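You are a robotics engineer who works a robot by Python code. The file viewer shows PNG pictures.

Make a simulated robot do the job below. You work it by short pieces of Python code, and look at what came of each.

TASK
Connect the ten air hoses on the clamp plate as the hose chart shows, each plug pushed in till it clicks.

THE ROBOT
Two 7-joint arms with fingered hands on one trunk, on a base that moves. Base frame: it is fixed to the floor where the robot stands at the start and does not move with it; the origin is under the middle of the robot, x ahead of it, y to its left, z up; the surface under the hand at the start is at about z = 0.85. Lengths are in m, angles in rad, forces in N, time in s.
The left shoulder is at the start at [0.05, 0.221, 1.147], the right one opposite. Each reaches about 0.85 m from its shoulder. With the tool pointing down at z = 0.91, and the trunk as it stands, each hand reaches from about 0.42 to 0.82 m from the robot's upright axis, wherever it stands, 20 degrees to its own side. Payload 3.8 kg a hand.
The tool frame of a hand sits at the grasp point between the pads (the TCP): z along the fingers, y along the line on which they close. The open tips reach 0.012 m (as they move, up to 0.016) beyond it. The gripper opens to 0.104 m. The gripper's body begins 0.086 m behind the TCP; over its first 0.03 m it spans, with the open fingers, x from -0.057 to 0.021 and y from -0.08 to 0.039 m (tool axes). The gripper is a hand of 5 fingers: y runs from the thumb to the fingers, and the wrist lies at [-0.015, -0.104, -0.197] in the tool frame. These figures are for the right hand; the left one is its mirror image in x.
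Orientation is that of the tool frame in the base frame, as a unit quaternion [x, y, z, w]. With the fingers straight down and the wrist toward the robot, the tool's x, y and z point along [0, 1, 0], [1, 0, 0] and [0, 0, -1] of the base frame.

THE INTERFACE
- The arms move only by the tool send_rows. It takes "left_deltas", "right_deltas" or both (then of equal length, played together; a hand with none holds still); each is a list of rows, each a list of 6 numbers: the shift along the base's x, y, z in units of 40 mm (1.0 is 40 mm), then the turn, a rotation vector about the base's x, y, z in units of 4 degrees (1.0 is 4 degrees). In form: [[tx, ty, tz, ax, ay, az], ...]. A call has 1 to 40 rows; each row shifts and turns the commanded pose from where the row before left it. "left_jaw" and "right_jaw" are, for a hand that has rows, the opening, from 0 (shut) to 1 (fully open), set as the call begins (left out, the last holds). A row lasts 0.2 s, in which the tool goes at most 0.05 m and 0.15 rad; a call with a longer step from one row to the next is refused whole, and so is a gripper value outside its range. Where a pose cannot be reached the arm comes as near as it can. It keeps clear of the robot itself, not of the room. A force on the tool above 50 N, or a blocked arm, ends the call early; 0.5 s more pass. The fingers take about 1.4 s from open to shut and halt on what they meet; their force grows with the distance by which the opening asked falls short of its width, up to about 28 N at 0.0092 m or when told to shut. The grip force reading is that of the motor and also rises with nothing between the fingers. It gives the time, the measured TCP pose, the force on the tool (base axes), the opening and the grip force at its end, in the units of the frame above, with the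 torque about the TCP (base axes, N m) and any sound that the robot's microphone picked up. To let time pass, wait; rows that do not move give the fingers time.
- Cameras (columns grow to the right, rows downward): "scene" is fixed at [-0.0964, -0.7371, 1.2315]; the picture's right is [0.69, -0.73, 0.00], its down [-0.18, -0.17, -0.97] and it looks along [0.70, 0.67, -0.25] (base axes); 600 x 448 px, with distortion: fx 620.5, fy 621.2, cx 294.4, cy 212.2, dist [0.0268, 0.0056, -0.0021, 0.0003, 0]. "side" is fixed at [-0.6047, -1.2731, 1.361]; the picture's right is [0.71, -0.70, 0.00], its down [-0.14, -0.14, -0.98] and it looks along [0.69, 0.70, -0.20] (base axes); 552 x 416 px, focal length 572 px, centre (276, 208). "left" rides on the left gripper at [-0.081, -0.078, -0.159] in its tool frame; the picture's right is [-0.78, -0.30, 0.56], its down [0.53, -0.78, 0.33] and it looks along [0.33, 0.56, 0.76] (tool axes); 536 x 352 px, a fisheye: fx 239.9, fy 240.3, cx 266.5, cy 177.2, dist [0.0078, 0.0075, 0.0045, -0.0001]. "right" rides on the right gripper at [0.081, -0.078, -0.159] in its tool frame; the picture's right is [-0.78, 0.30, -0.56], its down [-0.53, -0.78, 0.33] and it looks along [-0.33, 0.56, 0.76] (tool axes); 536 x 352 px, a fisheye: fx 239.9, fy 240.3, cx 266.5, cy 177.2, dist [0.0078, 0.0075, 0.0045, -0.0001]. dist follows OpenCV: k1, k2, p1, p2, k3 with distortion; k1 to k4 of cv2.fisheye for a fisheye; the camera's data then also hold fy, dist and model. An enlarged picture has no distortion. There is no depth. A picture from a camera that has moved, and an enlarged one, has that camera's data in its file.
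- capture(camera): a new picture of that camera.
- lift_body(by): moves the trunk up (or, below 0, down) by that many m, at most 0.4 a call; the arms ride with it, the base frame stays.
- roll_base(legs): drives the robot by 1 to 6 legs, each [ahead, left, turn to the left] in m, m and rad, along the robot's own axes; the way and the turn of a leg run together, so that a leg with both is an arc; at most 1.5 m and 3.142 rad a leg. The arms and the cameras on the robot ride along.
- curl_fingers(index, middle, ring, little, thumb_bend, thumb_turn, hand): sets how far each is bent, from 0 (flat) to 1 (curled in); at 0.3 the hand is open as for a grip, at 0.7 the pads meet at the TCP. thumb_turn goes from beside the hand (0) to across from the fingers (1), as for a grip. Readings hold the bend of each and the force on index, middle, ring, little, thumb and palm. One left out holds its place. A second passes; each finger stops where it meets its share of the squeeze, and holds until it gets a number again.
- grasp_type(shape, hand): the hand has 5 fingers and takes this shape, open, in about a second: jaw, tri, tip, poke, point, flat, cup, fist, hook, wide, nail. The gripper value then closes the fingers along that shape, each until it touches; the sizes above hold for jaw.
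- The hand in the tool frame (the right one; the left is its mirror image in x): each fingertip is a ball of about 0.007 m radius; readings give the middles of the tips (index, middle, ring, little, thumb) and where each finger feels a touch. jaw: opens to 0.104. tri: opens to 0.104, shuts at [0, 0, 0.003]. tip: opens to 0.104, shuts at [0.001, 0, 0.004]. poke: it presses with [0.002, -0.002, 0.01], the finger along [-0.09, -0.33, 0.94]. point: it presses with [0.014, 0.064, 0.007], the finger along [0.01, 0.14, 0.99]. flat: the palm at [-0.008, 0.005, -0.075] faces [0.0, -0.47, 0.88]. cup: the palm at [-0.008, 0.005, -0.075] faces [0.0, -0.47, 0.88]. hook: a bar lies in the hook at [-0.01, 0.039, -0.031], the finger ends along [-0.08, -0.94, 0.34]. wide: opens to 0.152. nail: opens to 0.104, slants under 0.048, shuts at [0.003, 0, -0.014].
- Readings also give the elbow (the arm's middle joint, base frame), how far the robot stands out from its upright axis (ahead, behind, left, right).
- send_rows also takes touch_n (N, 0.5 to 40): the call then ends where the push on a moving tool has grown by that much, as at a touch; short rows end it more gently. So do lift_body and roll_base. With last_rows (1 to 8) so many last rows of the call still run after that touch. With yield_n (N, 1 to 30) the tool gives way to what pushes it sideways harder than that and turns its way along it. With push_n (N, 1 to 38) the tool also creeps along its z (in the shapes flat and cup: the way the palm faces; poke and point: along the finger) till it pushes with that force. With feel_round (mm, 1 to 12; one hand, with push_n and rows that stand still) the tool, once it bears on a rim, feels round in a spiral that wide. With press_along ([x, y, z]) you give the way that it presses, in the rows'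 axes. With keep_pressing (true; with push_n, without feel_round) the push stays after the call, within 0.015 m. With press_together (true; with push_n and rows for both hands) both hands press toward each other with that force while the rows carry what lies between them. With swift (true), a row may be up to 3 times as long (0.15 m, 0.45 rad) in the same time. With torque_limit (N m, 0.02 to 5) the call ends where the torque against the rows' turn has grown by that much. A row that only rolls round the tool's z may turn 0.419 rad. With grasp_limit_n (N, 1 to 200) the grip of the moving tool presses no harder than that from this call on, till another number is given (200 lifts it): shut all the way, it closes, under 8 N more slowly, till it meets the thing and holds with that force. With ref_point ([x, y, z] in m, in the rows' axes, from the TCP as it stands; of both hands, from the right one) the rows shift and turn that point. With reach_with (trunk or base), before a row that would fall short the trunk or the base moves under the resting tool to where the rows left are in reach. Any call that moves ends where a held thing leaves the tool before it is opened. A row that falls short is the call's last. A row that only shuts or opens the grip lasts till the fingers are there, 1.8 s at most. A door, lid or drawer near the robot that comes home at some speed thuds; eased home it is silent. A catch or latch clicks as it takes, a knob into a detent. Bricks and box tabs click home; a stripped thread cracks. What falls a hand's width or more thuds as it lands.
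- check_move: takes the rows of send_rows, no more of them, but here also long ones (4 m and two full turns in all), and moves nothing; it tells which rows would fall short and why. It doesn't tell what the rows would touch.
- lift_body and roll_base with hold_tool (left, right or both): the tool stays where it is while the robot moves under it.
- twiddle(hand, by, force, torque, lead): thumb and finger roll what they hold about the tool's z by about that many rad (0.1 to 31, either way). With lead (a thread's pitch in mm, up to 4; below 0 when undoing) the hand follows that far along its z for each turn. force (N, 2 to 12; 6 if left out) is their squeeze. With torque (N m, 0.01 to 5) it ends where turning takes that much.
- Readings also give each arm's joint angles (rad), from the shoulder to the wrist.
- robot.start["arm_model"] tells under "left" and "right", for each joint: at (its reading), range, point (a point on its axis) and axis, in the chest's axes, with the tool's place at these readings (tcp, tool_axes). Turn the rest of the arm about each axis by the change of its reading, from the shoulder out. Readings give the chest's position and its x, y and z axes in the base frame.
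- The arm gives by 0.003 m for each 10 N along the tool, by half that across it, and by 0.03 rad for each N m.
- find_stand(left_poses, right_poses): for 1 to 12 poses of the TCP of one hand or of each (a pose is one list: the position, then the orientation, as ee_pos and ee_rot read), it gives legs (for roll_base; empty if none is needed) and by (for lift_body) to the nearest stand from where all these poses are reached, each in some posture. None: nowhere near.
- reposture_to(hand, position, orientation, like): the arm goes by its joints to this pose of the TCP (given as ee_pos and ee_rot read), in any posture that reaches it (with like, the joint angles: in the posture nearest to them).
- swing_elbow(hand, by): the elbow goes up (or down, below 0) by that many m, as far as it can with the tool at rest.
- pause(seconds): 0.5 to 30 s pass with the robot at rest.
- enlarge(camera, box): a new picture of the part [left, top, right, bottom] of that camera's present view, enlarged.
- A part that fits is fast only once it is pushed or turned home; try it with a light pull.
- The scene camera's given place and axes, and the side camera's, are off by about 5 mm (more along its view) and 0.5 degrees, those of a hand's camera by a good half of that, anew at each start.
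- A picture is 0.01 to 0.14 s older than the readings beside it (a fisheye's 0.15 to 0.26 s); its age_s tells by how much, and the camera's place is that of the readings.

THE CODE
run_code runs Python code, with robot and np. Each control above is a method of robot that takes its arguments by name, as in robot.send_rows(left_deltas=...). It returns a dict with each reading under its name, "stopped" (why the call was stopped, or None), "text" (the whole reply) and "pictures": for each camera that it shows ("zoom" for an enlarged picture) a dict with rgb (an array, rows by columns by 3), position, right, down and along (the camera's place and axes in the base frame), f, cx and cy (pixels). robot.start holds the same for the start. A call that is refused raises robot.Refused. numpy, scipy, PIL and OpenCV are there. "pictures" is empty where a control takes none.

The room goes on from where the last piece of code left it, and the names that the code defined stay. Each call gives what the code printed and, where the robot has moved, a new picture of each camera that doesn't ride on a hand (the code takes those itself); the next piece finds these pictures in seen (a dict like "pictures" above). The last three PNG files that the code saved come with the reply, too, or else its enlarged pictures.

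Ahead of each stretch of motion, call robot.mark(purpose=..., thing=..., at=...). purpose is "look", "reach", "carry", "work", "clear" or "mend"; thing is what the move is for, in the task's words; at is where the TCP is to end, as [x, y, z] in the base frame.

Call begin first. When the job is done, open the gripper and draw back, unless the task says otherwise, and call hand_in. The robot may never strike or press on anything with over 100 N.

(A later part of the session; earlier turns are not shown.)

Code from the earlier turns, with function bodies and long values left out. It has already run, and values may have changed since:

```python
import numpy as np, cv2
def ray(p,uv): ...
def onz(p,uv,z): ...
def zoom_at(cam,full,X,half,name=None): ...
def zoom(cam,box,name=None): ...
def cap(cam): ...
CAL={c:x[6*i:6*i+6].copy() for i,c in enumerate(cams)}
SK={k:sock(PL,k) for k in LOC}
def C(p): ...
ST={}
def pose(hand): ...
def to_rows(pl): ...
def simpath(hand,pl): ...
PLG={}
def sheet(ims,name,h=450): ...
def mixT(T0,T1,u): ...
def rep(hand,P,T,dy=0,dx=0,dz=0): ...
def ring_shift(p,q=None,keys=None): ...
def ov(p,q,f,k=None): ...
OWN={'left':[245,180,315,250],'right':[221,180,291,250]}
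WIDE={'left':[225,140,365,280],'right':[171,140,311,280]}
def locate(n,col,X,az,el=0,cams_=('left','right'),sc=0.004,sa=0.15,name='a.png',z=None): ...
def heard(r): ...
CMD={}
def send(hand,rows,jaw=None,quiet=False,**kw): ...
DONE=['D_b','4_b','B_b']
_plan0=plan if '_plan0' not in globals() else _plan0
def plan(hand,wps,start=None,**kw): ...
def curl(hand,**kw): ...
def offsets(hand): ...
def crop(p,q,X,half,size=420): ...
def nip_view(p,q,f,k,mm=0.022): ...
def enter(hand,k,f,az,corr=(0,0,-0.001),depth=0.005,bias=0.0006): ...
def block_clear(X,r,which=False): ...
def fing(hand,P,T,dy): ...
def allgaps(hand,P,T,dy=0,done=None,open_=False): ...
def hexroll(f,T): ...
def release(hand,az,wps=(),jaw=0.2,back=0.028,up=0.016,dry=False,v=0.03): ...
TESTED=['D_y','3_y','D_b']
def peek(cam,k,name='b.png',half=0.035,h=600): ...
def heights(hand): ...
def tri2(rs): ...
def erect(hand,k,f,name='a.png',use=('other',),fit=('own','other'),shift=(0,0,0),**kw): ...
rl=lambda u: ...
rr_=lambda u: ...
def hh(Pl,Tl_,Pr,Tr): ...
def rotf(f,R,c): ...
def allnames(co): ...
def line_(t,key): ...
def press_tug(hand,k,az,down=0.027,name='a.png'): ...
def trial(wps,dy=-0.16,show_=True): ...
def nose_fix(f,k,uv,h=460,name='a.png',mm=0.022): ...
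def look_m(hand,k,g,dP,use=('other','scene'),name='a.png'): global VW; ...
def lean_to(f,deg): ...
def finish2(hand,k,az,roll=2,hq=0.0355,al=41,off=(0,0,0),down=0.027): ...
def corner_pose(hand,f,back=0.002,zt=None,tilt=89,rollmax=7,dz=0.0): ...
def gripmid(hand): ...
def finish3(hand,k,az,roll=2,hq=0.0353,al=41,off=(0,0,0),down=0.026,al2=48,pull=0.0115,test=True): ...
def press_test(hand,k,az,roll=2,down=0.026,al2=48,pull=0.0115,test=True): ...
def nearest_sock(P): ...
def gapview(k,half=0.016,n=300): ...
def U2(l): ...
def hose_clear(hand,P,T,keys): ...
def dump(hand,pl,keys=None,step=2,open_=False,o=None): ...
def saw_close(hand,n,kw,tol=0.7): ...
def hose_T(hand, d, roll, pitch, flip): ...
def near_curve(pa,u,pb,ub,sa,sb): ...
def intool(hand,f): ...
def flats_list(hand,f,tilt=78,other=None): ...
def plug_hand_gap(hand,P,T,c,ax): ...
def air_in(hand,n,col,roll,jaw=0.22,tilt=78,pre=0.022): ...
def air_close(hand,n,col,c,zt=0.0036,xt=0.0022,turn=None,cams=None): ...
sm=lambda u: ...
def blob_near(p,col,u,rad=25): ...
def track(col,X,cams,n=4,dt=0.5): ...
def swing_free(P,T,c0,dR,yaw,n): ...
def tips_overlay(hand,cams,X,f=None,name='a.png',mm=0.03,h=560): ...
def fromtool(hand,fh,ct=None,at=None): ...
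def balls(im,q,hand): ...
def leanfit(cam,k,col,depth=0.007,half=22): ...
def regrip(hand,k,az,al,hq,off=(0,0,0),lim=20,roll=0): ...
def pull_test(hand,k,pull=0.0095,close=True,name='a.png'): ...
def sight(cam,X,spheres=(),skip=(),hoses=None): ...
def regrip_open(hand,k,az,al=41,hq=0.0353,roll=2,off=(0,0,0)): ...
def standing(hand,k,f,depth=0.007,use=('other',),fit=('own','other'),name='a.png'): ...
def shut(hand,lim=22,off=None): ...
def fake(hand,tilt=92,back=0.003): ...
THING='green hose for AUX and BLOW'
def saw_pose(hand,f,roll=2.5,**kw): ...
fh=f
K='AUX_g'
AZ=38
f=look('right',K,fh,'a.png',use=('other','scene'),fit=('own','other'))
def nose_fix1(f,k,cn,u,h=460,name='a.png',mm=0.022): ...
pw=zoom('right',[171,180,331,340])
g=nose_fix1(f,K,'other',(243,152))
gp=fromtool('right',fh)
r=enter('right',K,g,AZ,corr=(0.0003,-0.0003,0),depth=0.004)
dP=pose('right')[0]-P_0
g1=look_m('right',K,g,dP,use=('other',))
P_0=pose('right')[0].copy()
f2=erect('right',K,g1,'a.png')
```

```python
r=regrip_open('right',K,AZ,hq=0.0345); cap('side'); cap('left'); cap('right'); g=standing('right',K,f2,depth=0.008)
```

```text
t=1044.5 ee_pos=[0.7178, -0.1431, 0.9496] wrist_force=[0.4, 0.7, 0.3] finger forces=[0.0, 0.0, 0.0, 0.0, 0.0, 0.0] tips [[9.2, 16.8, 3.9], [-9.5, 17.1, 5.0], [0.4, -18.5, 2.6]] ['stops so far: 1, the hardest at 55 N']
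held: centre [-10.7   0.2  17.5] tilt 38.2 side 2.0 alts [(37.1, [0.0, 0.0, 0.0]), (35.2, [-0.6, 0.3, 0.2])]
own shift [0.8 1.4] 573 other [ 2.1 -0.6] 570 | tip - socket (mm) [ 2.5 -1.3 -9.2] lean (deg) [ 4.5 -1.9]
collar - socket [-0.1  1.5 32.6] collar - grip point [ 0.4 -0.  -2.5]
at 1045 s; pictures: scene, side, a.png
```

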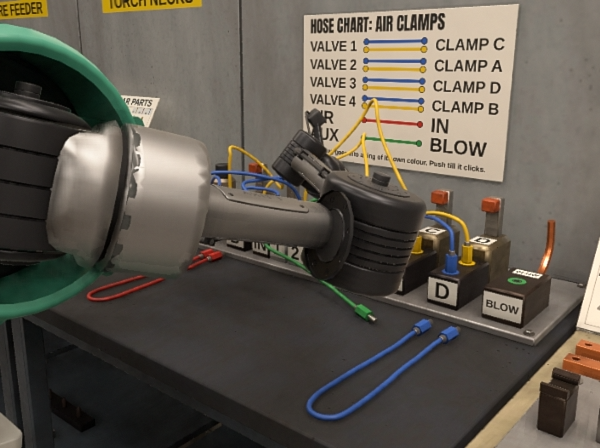

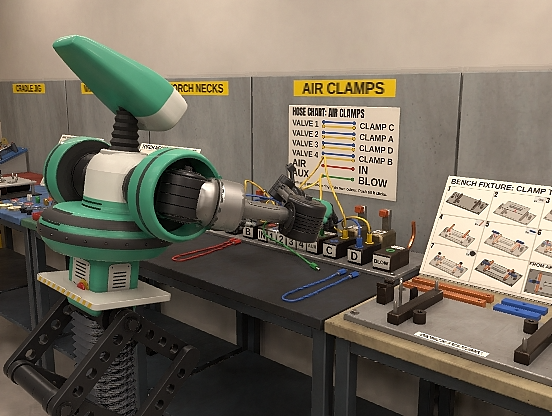

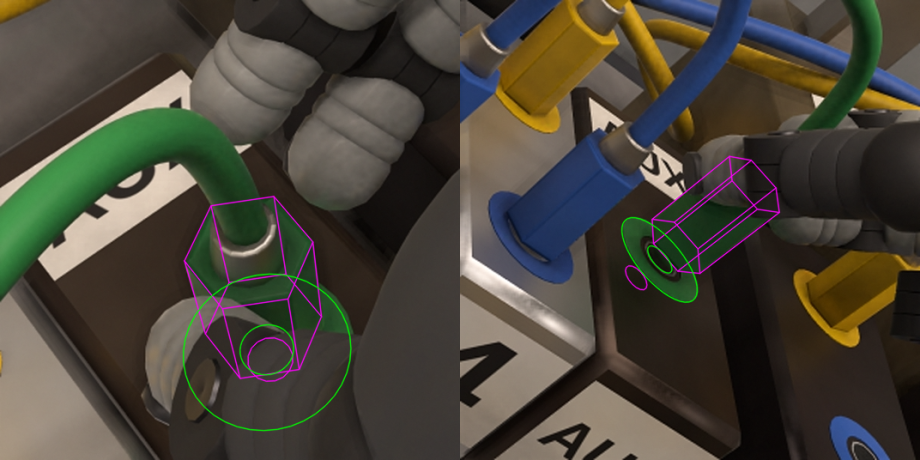

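```python
r=shut('right'); ff=ST['right_finger forces']
if ff[4]>3.5 and ff[0]+ff[1]>3: print(press_test('right',K,AZ,roll=2,down=0.025,pull=0.009))
```

```text
t=1045.9 ee_pos=[0.7176, -0.1438, 0.9504] wrist_force=[0.6, -1.1, 2.4] finger forces=[3.2, 8.9, 0.1, 0.0, 13.7, 0.0] tips [[8.1, 5.6, 2.4], [-7.9, 8.9, 4.6], [1.6, -11.2, 1.6]] ['stops so far: 1, the hardest at 55 N']
[[0.0046, 0.0019, 0.0029], [-0.0072, 0.0069, 0.009], None, None, [0.0001, -0.0079, 0.0045]] [0.5, 4.4, 2.9]
t=1047.5 ee_pos=[0.7143, -0.1454, 0.9419] wrist_force=[1.2, -0.8, 26.3] finger forces=[12.9, 12.5, 0.0, 0.0, 30.8, 0.0] tips [[9.6, 7.6, 4.7], [-11.9, 8.9, 4.6], [6.3, -6.6, 1.9]] ['heard: snap', 'stops so far: 1, the hardest at 55 N']
['heard: snap'] [[0.0083, 0.0051, 0.0025], [-0.0082, 0.0067, 0.0114], None, None, [0.0028, -0.0048, 0.0053]] [-0.02, -0.08, 0.03]
t=1049.0 ee_pos=[0.7175, -0.1444, 0.9335] wrist_force=[0.5, -0.1, -0.5] finger forces=[0.1, 0.0, 0.0, 0.0, 0.0, 0.0] tips [[8.8, 16.8, 3.3], [-7.2, 16.8, 3.8], [0.1, -18.3, 2.6]] ['stops so far: 1, the hardest at 55 N']
t=1050.5 ee_pos=[0.7179, -0.144, 0.9331] wrist_force=[-2.2, -0.5, -0.6] finger forces=[12.4, 15.1, 0.1, 0.0, 25.0, 0.0] tips [[7.5, 11.4, 4.2], [-6.0, 11.1, 4.2], [0.0, -12.2, 2.5]] ['stops so far: 1, the hardest at 55 N']
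[-0.8, 2.8, 1.1]
t=1051.6 ee_pos=[0.7165, -0.1457, 0.9366] wrist_force=[-2.1, 1.5, -9.5] finger forces=[10.9, 14.5, 0.0, 0.0, 23.4, 0.1] tips [[7.5, 11.4, 4.2], [-5.3, 9.9, 4.3], [-1.6, -12.6, 3.7]] ['stops so far: 1, the hardest at 55 N']
rise 3.5 [] [-0.94  0.19  0.13] [-3.29, 1.47, -10.57]
tested
at 1052 s; pictures: scene, side, a.png
```

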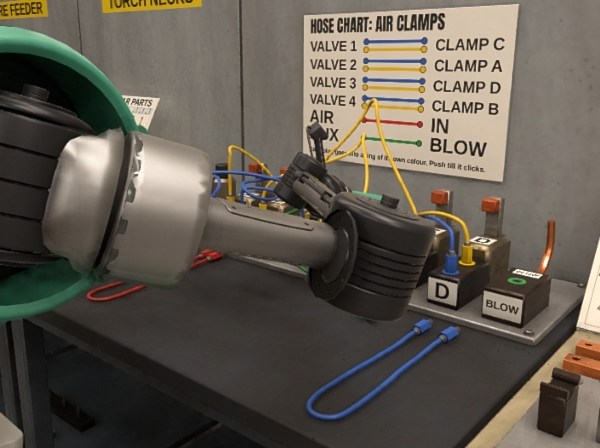

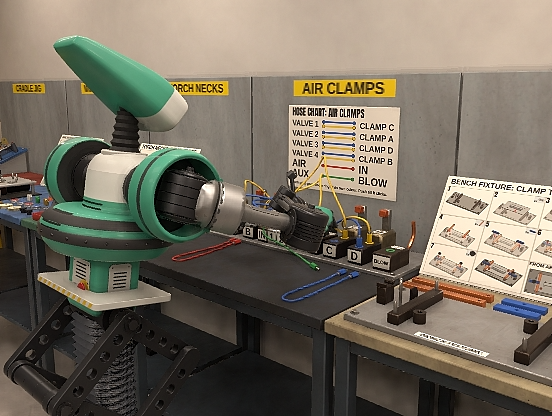

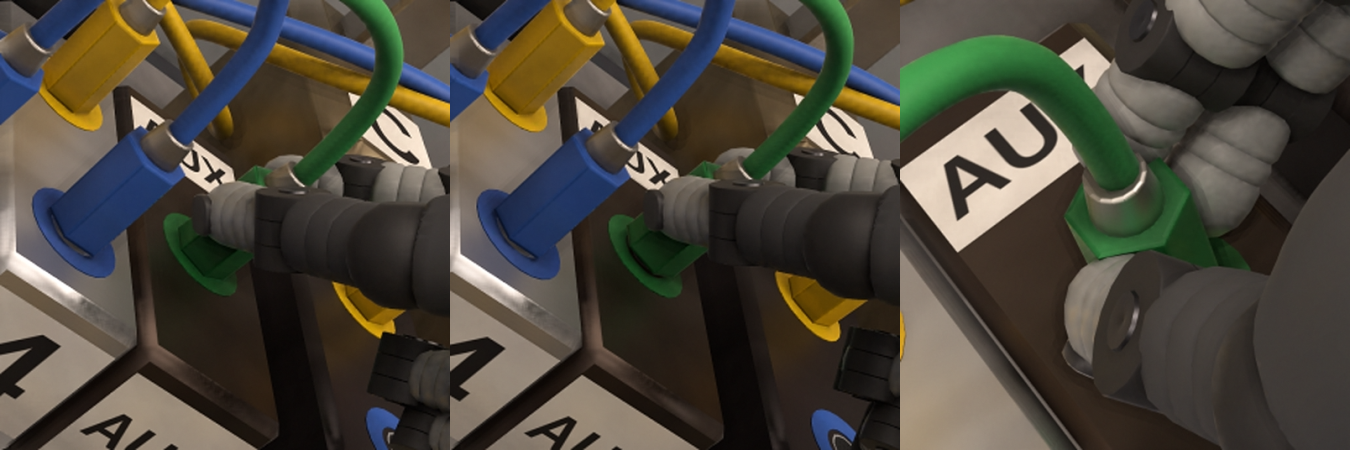

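```python
r=send('right',[[-0.0003/0.04,0,-0.0048/0.04,0,0,0]]*4); print(heard(r)); DONE.append(K); TESTED.append(K)
cap('side'); cap('left'); S1=cap('scene'); D1=cap('side')
a_=peek('left',K,name=None,half=0.018)
X=onz(C(S1),(364,314),0.857) if True else None; print(X)
f=locate('gR','g',X,-85,cams_=('left','scene','side'),z=0.003,sc=0.008,sa=0.25,name='b.png')
sheet([a_,zoom('left',[180,100,400,320]),zoom('scene',[220,170,420,330])],'a.png',520)
```

```text
t=1052.7 ee_pos=[0.7163, -0.147, 0.9321] wrist_force=[-2.2, 0.0, 10.7] finger forces=[12.1, 14.7, 0.0, 0.0, 24.2, 0.0] tips [[8.8, 11.9, 3.8], [-5.9, 10.3, 3.0], [2.2, -11.9, 3.9]] ['stops so far: 1, the hardest at 55 N']
[]
[ 0.5905121  -0.22720681  0.857     ]
gR [ 0.5923 -0.2245  0.8576] az -106.2 el -3.0 roll 8 cost -79.5 
[(79.5, [0.0, 0.0, 0.0]), (79.5, [0.1, -0.0, -0.0]), (79.4, [0.0, -0.0, -0.0]), (8.3, [0.2, 0.2, -0.1])]
at 1053 s; pictures: scene, side, b.png, a.png
```

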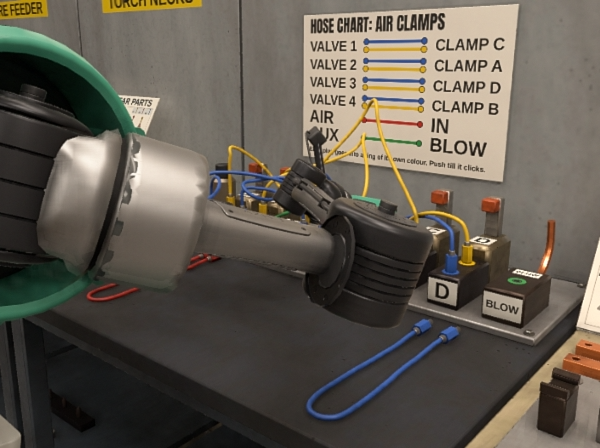

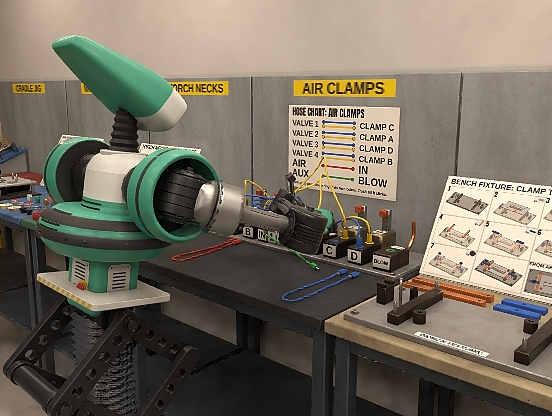

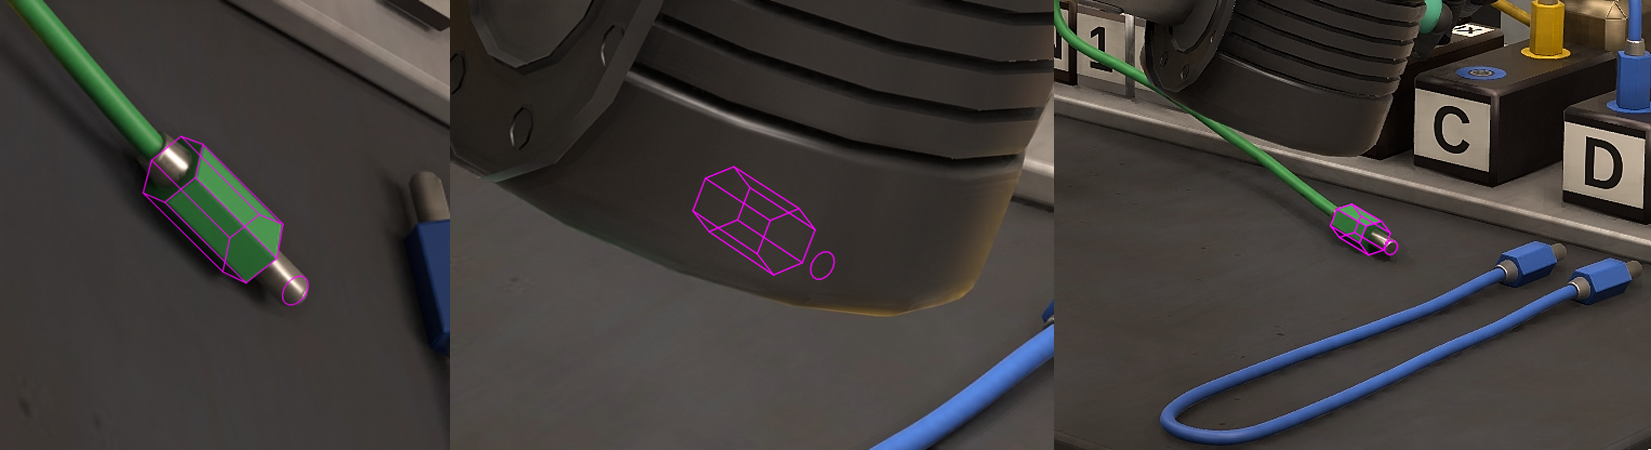

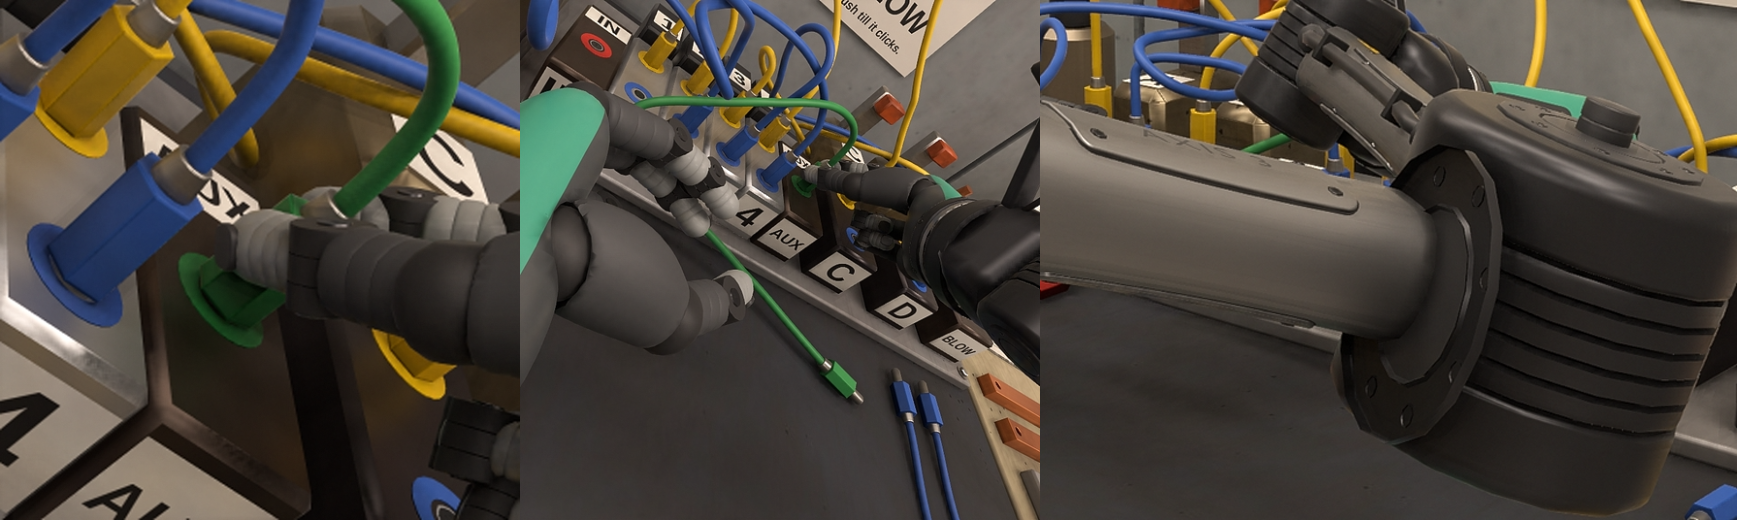

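```python
Ph,Th=saw_pose('right',PLG['gR'],al=100.5,zt=0.034,dy=0.0006,dyaw=1.0,back=0.0025); print(Ph,rep('right',Ph,Th))
P,T=pose('right'); w1=(np.array([0.648,-0.195,0.96]),mixT(T,Th,0.3))
pl1=release('right',AZ,[w1],dry=True)
pl2=_plan0('right',[(Ph+[0.008,0.004,0.03],mixT(T,Th,0.92)),(Ph,Th,0.015)],v=0.025,w=0.125,start=w1)
for p_,t_ in list(pl1[0])+list(pl2[0]): print(np.round(p_,3),allgaps('right',p_,t_,0.008),int(1000*hh(*pose('left'),p_,t_)))
Pg,Tg=saw_pose('right',PLG['gR'],al=100.5,zt=0.0146,dy=0.0006,dyaw=1.0,back=0.0025); print(allgaps('right',Pg,Tg,0.008), block_clear(*fing('right',Pg+[0,0,0.02],Tg,0.008),which=True))
o=simpath('right',(list(pl1[0])+list(pl2[0]),)+tuple(pl1[1:])); print(np.round(o[-1][0],2),max(x[1] for x in o))
```

```text
[ 0.59257268 -0.22263988  0.88401794] ([1.37, 0.8, -1.39, 1.88, 0.67, -1.29, 1.5], 0.64, [0.28, -0.51, 1.08])
[ 0.712 -0.151  0.933] [ 6  6 -1  7] 101
[ 0.7   -0.16   0.941] [16 17 10 12] 113
[ 0.683 -0.172  0.949] [22 28 29 29] 131
[ 0.665 -0.183  0.955] [28 37 48 48] 148
[ 0.653 -0.192  0.959] [34 47 63 62] 160
[ 0.648 -0.195  0.96 ] [37 51 68 67] 164
[ 0.645 -0.196  0.957] [36 51 70 68] 165
[ 0.638 -0.2    0.95 ] [34 52 72 68] 166
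[ 0.628 -0.205  0.941] [33 57 72 70] 166
[ 0.618 -0.21   0.931] [34 64 72 73] 159
[ 0.608 -0.215  0.921] [35 60 74 77] 149
[ 0.601 -0.219  0.91 ] [37 49 76 81] 138
[ 0.596 -0.221  0.897] [36 37 78 85] 127
[ 0.594 -0.222  0.888] [26 27 80 87] 120
[ 0.593 -0.223  0.884] [22 23 80 88] 117
[ 3  4 82 90] (np.float64(0.022916176106593807), 3, 13)
[ 1.44  0.81 -1.47  1.88  0.69 -1.26  1.54] 0.00016348517998140784
at 1053 s; pictures: none, as the robot has not moved
```

```python
r=release('right',AZ,[w1],jaw=0.22)
robot.mark(purpose='reach',thing=THING,at=list(map(float,Ph)))
r=curl('right',index=.61,middle=.61,ring=.73,thumb_bend=.62,thumb_turn=1)
r=send('right',to_rows(plan('right',[(Ph+[0.008,0.004,0.03],mixT(T,Th,0.92)),(Ph,Th,0.012)],v=0.022,w=0.11))); print(np.round(np.array(ST['right_fingertips'])*1000,1).tolist())
cap('side'); cap('right'); cap('left'); S1=cap('scene')
f=locate('gR','g',PLG['gR']['c'],PLG['gR']['az'],cams_=('right','left','scene'),z=0.001,sc=0.002,sa=0.08)
sheet([gapview('AUX_g'),gapview('C_y'),gapview('4_b'),gapview('3_b')],'b.png',300)
```

```text
t=1054.8 ee_pos=[0.6468, -0.1975, 0.96] wrist_force=[-0.3, -0.4, -0.1] finger forces=[0.0, 0.0, 0.1, 0.0, 0.1, 0.0] tips [[7.3, 17.7, 3.4], [-8.8, 17.5, 3.9], [0.1, -19.5, 2.8]] ['stops so far: 1, the hardest at 55 N']
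t=1056.1 [0.61, 0.61, 0.85, 0.96, 0.62, 1.0] [[7.4, 17.6, 4.6], [-11.0, 17.5, 3.7], [-24.6, -9.3, -34.8], [0.5, -18.1, 2.7]] [0.0, 0.1, 0.0, 0.0, 0.0, 0.0]
t=1058.7 ee_pos=[0.5935, -0.2213, 0.8847] wrist_force=[-0.6, 0.2, 0.6] finger forces=[0.0, 0.0, 0.0, 0.0, 0.1, 0.0] tips [[6.1, 18.1, 4.5], [-11.0, 17.5, 3.7], [0.5, -18.1, 2.7]] ['stops so far: 1, the hardest at 55 N']
[[6.1, 18.1, 4.5], [-11.0, 17.5, 3.7], [-25.7, 0.6, -5.0], [-37.5, -8.2, -62.0], [0.5, -18.1, 2.7]]
gR [ 0.5925 -0.2244  0.8583] az -105.1 el -5.8 roll 7 cost -66.8 
[(66.8, [0.0, 0.0, 0.0]), (66.7, [-0.0, -0.0, 0.0]), (66.5, [-0.0, 0.0, 0.0]), (65.6, [-0.0, 0.0, -0.0])]
at 1059 s; pictures: scene, side, a.png, b.png
```

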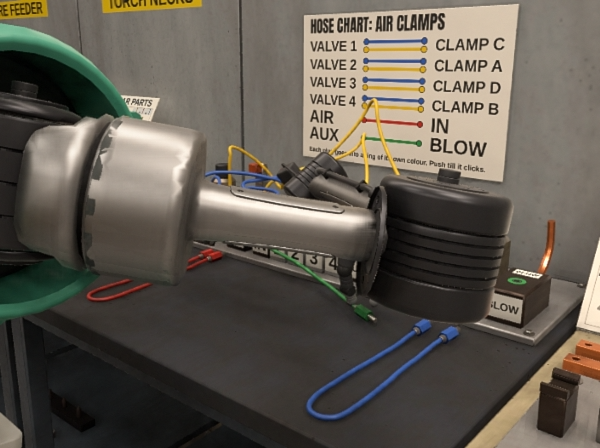

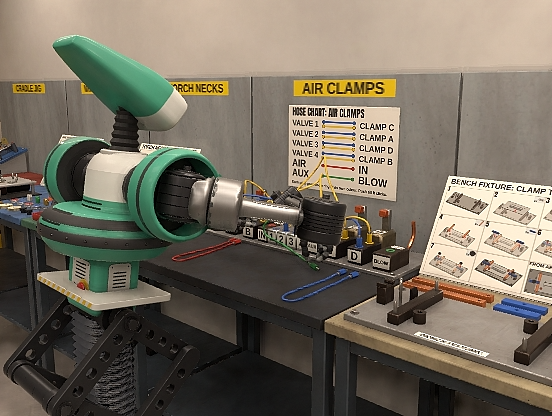

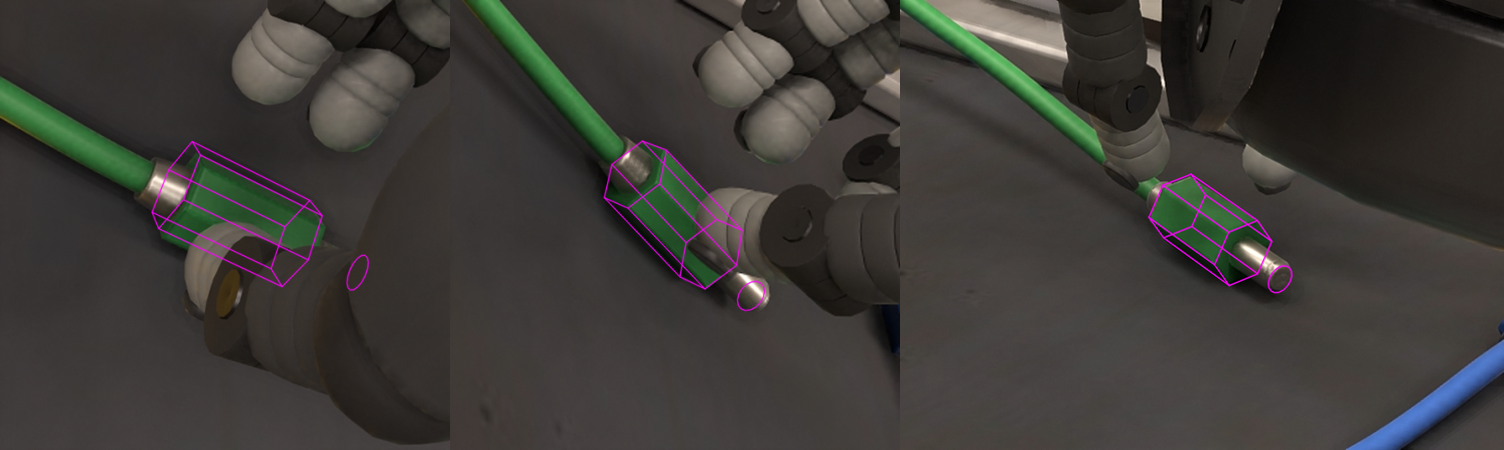

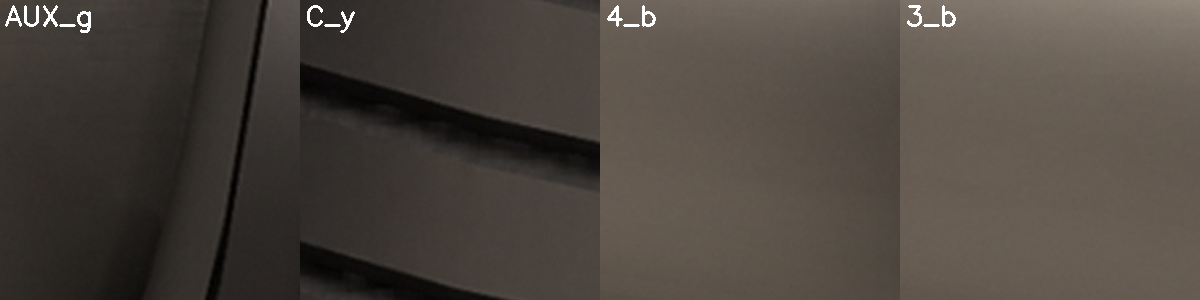

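```python
P,T=pose('right'); po=zoom('right',OWN['right']); q=C(po)
print('raw',np.round(1000*T.T@(po['position']-P),1),np.round(T.T@po['along'],4),np.round(T.T@po['right'],4)); print('cal',np.round(1000*T.T@(q['position']-P),1),np.round(T.T@q['along'],4),np.round(T.T@q['right'],4))
print(CAL if len(str(CAL))<1500 else type(CAL)); import dis; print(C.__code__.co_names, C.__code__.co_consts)
o_=tips_overlay('right',('right','left','scene'),P,name='a.png',h=480)
```

```text
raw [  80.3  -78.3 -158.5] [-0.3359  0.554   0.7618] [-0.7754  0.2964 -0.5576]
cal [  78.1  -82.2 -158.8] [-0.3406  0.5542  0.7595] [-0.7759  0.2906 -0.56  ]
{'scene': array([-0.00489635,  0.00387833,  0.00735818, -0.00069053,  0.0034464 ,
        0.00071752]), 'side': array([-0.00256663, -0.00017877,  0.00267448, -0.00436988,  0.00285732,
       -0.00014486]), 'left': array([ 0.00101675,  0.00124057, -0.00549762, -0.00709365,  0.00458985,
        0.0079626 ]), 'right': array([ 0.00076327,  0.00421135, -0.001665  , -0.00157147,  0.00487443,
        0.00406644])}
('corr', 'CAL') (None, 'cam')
at 1059 s; pictures: a.png
```

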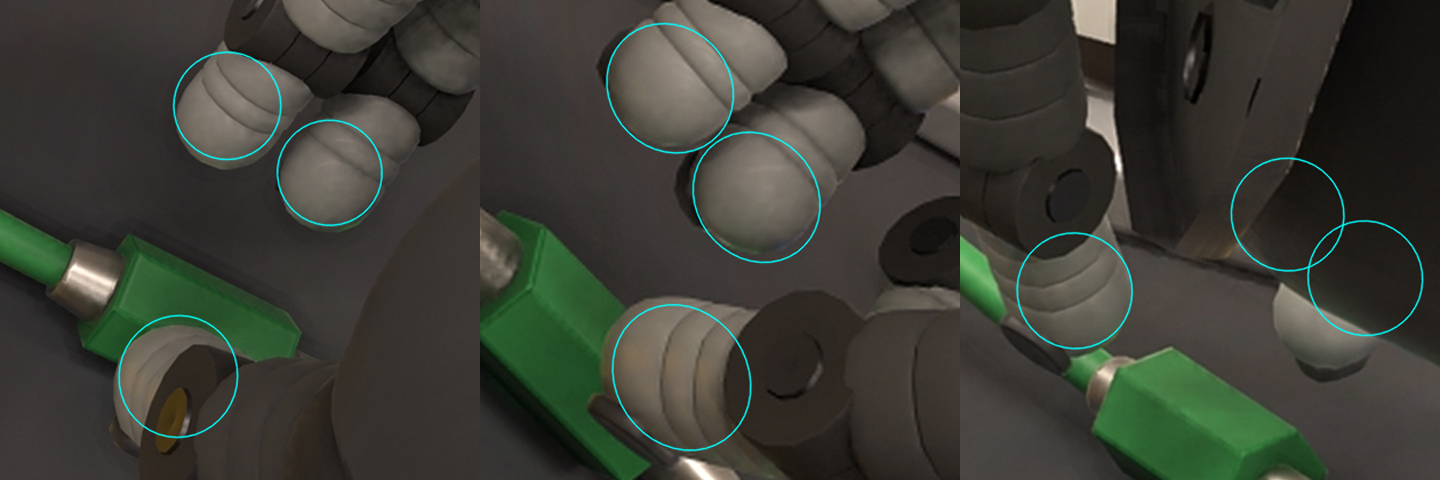

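```python
f=locate('gR','g',PLG['gR']['c'],PLG['gR']['az'],el=-5,cams_=('left','scene'),z=0.001,sc=0.002,sa=0.08)
kw=dict(al=100.5,zt=0.0136,back=0.0025,dy=0.0006,dyaw=1.2)
Pg,Tg=saw_pose('right',PLG['gR'],**kw); print('hexroll',hexroll(f,Tg),hexroll(f,saw_pose('right',PLG['gR'],roll=0,**kw)[1]))
r=send('right',to_rows(plan('right',[(Pg+[0,0,0.006],Tg),(Pg,Tg,0.004)],v=0.01,w=0.07))+[[0]*6],grasp_limit_n=13); heights('right'); print(np.round(1000*(pose('right')[0]-Pg),1),round(1000*(pose('right')[0][2]-0.85),1))
cap('side'); cap('right'); S1=cap('scene'); sheet([zoom('right',OWN['right']),zoom_at('left',C(cap('left')),PLG['gR']['c'],24),zoom_at('scene',C(S1),PLG['gR']['c'],37)],'a.png',450)
```

```text
gR [ 0.5926 -0.2245  0.8581] az -107.1 el -3.8 roll 8 cost -65.3 
[(65.3, [0.0, 0.0, 0.0]), (64.3, [0.4, 0.0, -0.2]), (64.0, [0.4, 0.0, -0.3]), (63.0, [0.3, 0.0, -0.2])]
hexroll 5.534786270403217 8.029090235424306
t=1060.6 ee_pos=[0.5913, -0.224, 0.8641] wrist_force=[-1.1, -0.7, 3.6] finger forces=[0.1, 0.0, 2.9, 0.1, 0.1, 0.0] tips [[6.1, 18.1, 4.5], [-11.0, 17.5, 3.7], [0.5, -18.1, 2.7]] ['stops so far: 1, the hardest at 55 N']
heights [11.6  9.2 13.6 10.7] touch [None, None, 9.1, None, None] ring [-0.0243, 0.0015, 0.0006] [0.1, 0.0, 2.9, 0.1, 0.1, 0.0]
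[-1.6 -1.4  0.5] 14.1
at 1061 s; pictures: scene, side, a.png
```

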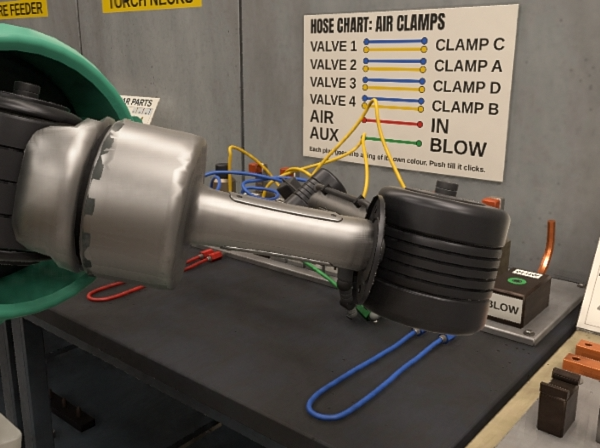

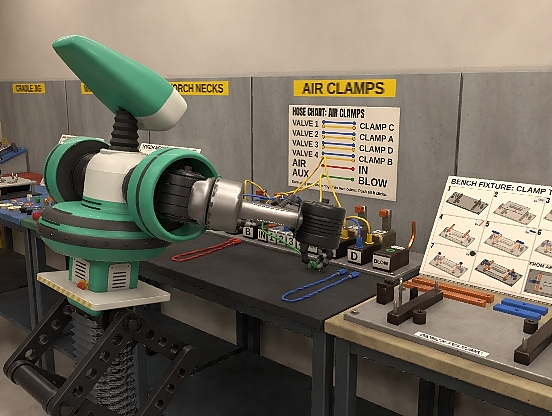

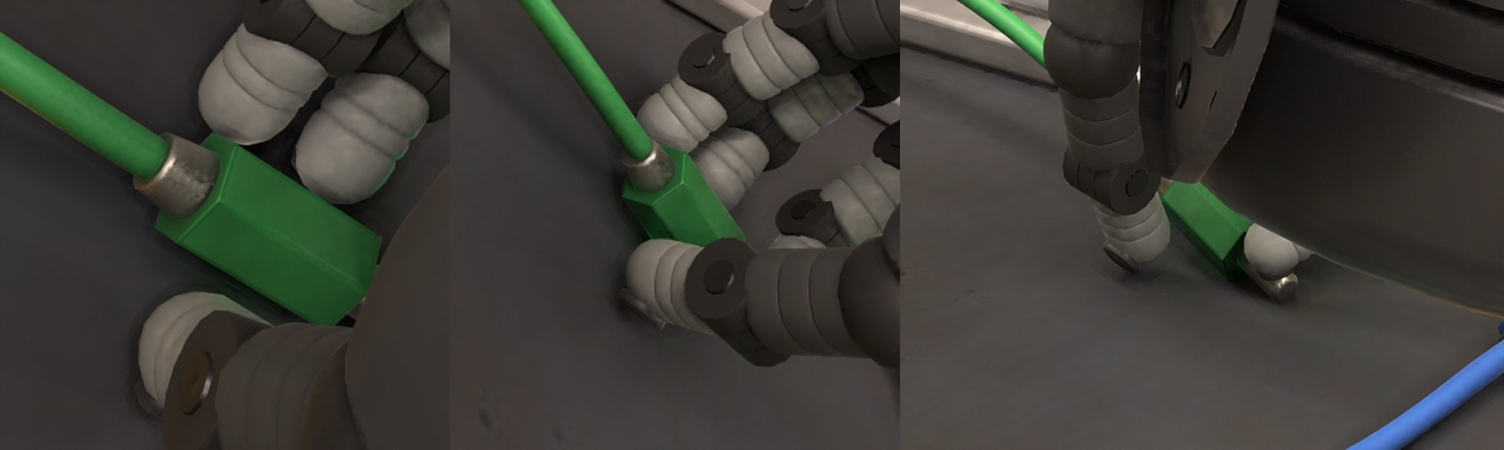

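```python
r=send('right',[[0.0005/0.04,0,0.0010/0.04,0,0,0],[0]*6]); heights('right'); h=1000*(pose('right')[0][2]-0.85); print(round(h,1)); ff=ST['right_finger forces']
if 14.6<h<15.4 and ff[2]>0.8 and max(ff[0],ff[1],ff[4])<0.5:
    r=curl('right',index=0.72,middle=0.72,thumb_bend=0.72); print(r.get('right_touch'),offsets('right'),ST['right_wrist_force'],round(1000*(pose('right')[0][2]-0.85),1))
cap('side'); cap('right'); S1=cap('scene'); sheet([zoom('right',OWN['right']),zoom_at('left',C(cap('left')),PLG['gR']['c'],24),zoom_at('scene',C(S1),PLG['gR']['c'],37)],'a.png',450)
```

```text
t=1062.1 ee_pos=[0.5942, -0.2237, 0.8637] wrist_force=[0.0, 0.7, 0.5] finger forces=[0.1, 0.0, 0.7, 0.0, 0.1, 0.1] tips [[6.1, 18.1, 4.5], [-11.0, 17.5, 3.7], [0.5, -18.1, 2.7]] ['stops so far: 1, the hardest at 55 N']
heights [11.2  8.8 13.2 10.3] touch [None, None, 8.2, None, None] ring [-0.0239, 0.0027, 0.0013] [0.1, 0.0, 0.7, 0.0, 0.1, 0.1]
13.7
at 1062 s; pictures: scene, side, a.png
```

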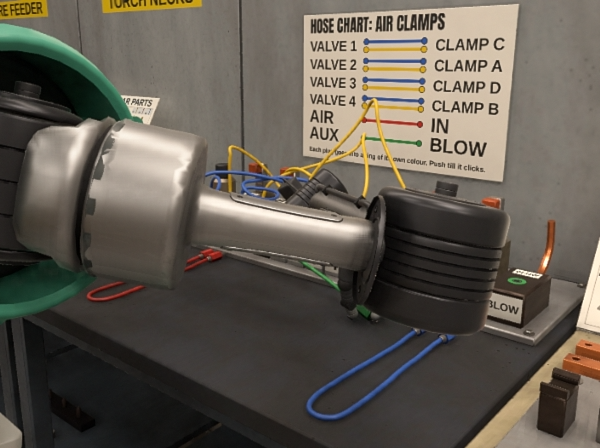

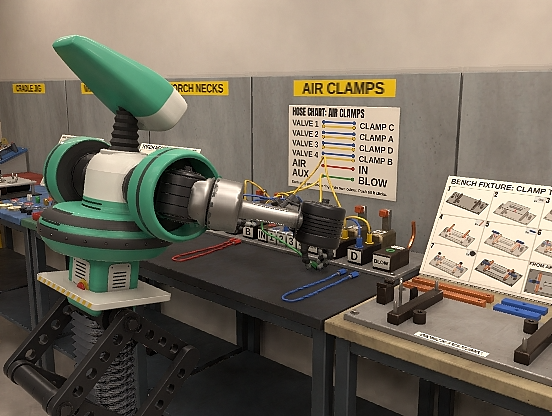

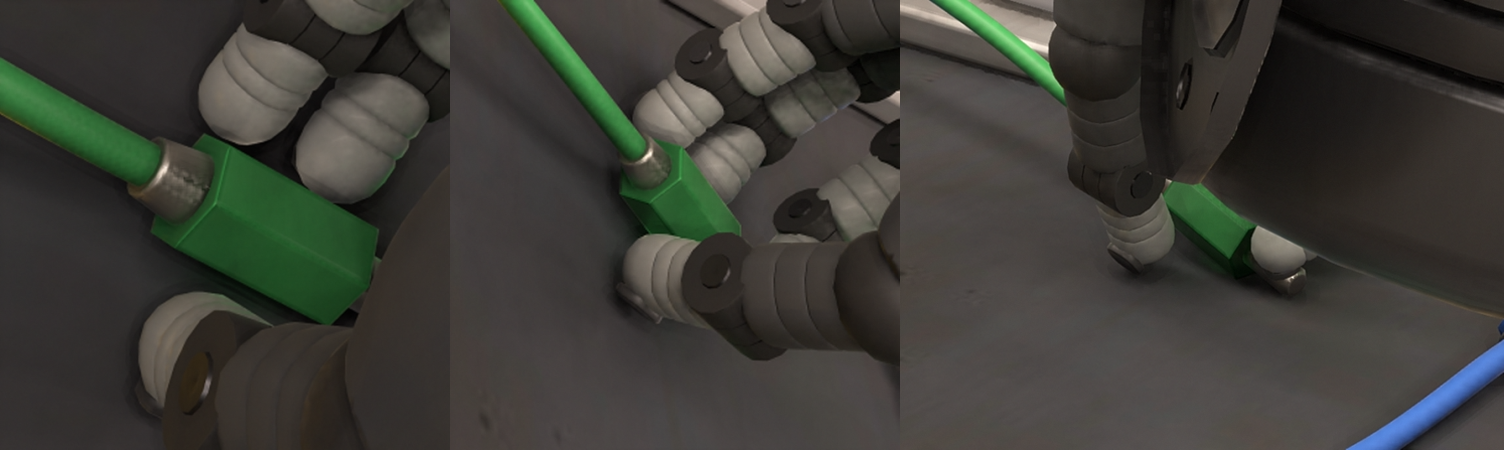

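```python
P,T=pose('right')
f=locate('tmp','g',PLG['gR']['c']*[1,1,0]+[0.001,0,0.8595],-102,el=-10,cams_=('left','scene','right'),sc=0.002,sa=0.08,z=0.001,name='b.png'); intool('right',f)
o_=tips_overlay('right',('left','scene'),f['c'],name='a.png',h=600,mm=0.035); print(CMD['right'][0],Pg)
```

```text
tmp [ 0.5938 -0.2255  0.8604] az -102.6 el -13.0 roll 2 cost -61.6 
[(61.6, [0.0, 0.0, 0.0]), (61.6, [-0.1, 0.0, 0.1]), (60.2, [-0.1, 0.1, 0.1]), (-5.5, [0.1, -0.0, -0.0])]
in tool [-2.4  0.1  3. ] tilt 87.2 side 4.8 hexroll -2.2
[ 0.59335374 -0.22264391  0.86461784] [ 0.59285374 -0.22264391  0.86361784]
at 1062 s; pictures: b.png, a.png
```

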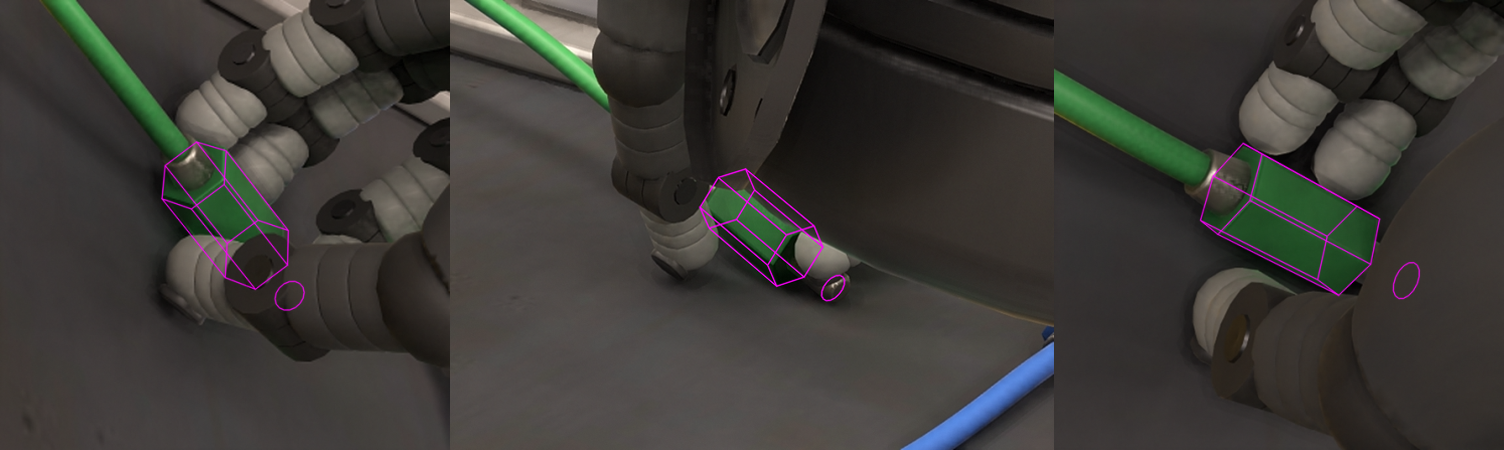

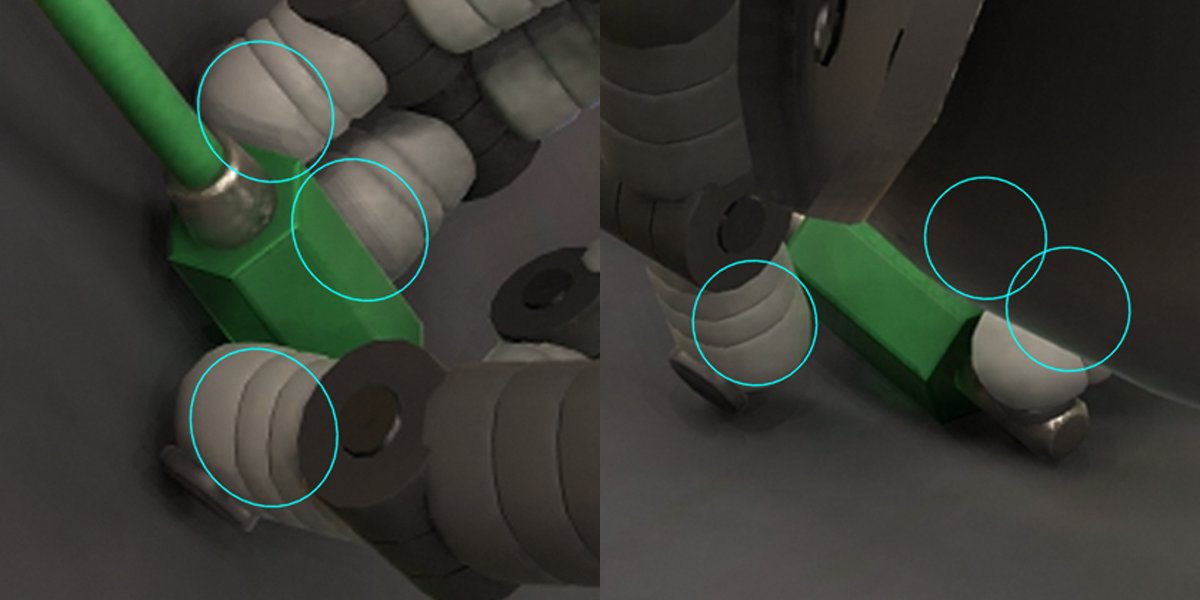

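```python
r=curl('right',ring=0.735); heights('right'); cap('side'); cap('left'); cap('right'); S1=cap('scene')
f=locate('tmp','g',f['c']-[0,0,0.0007],-102.6,el=-11,cams_=('left','scene','right'),sc=0.002,sa=0.08,z=0.0015,name='b.png'); c_=intool('right',f)
```

```text
t=1063.5 [0.61, 0.61, 0.73, 0.96, 0.62, 1.0] [[6.1, 18.1, 4.5], [-11.0, 17.5, 3.7], [-27.3, 0.1, -4.5], [0.5, -18.1, 2.7]] [0.1, 0.1, 0.3, 0.0, 0.0, 0.0]
heights [11.   8.6 12.9 10.2] touch [None, None, 7.9, None, None] ring [-0.0239, 0.0027, 0.0013] [0.1, 0.1, 0.3, 0.0, 0.0, 0.0]
tmp [ 0.5948 -0.2249  0.8598] az -101.1 el -11.8 roll 1 cost -75.3 
[(75.3, [0.0, 0.0, 0.0]), (74.2, [-0.1, -0.1, -0.0]), (73.7, [-0.0, -0.0, 0.0]), (10.3, [-0.0, -0.0, -0.2])]
in tool [-1.5  0.6  3.6] tilt 88.5 side 6.4 hexroll -3.0
at 1064 s; pictures: scene, side, b.png
```

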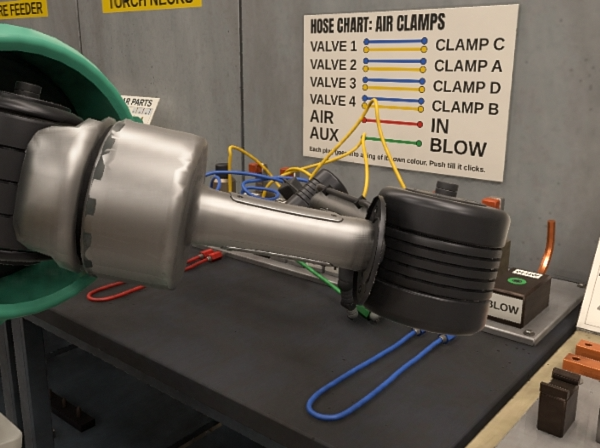

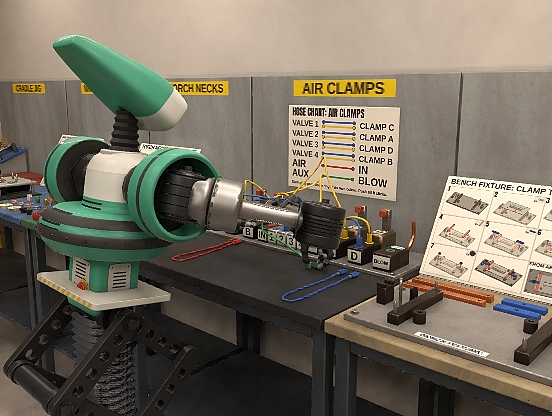

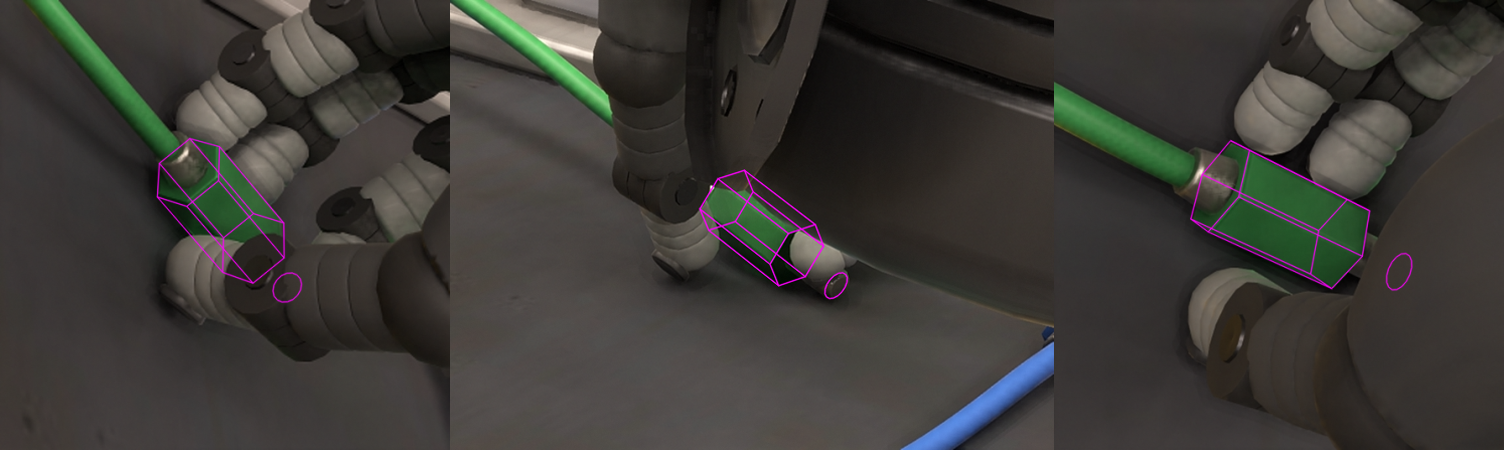

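```python
r=curl('right',index=0.72,middle=0.72,thumb_bend=0.72); print(r.get('right_touch'),offsets('right'),ST['right_wrist_force'],round(1000*(pose('right')[0][2]-0.85),1))
cap('side'); cap('left'); cap('right'); S1=cap('scene')
f=locate('tmp','g',f['c'],-106,el=-11,cams_=('left','scene','right'),sc=0.002,sa=0.08,z=0.0015,name='b.png'); c_=intool('right',f)
```

```text
t=1064.6 [0.62, 0.62, 0.73, 0.96, 0.69, 1.0] [[6.9, 16.6, 5.7], [-10.8, 15.9, 5.5], [-27.3, 0.1, -4.5], [-1.3, -10.9, 4.5]] [4.3, 4.7, 0.9, 0.0, 9.8, 0.0]
[[0.0073, 0.0105, 0.0056], [-0.0122, 0.0119, 0.0064], [-0.0256, 0.003, 0.0006], None, [-0.0004, -0.0066, 0.0046]] [-0.1, 0.9, 0.1] [-0.6, -0.1, 1.6] 14.6
tmp [ 0.5941 -0.2235  0.8607] az -107.4 el -9.9 roll 2 cost -36.6 
[(36.6, [0.0, 0.0, 0.0]), (36.2, [-0.0, -0.0, 0.0]), (35.6, [0.0, 0.0, -0.0]), (-1.4, [0.1, -0.0, -0.2])]
in tool [-0.1  1.4  4. ] tilt 90.5 side 0.1 hexroll -0.5
at 1065 s; pictures: scene, side, b.png
```

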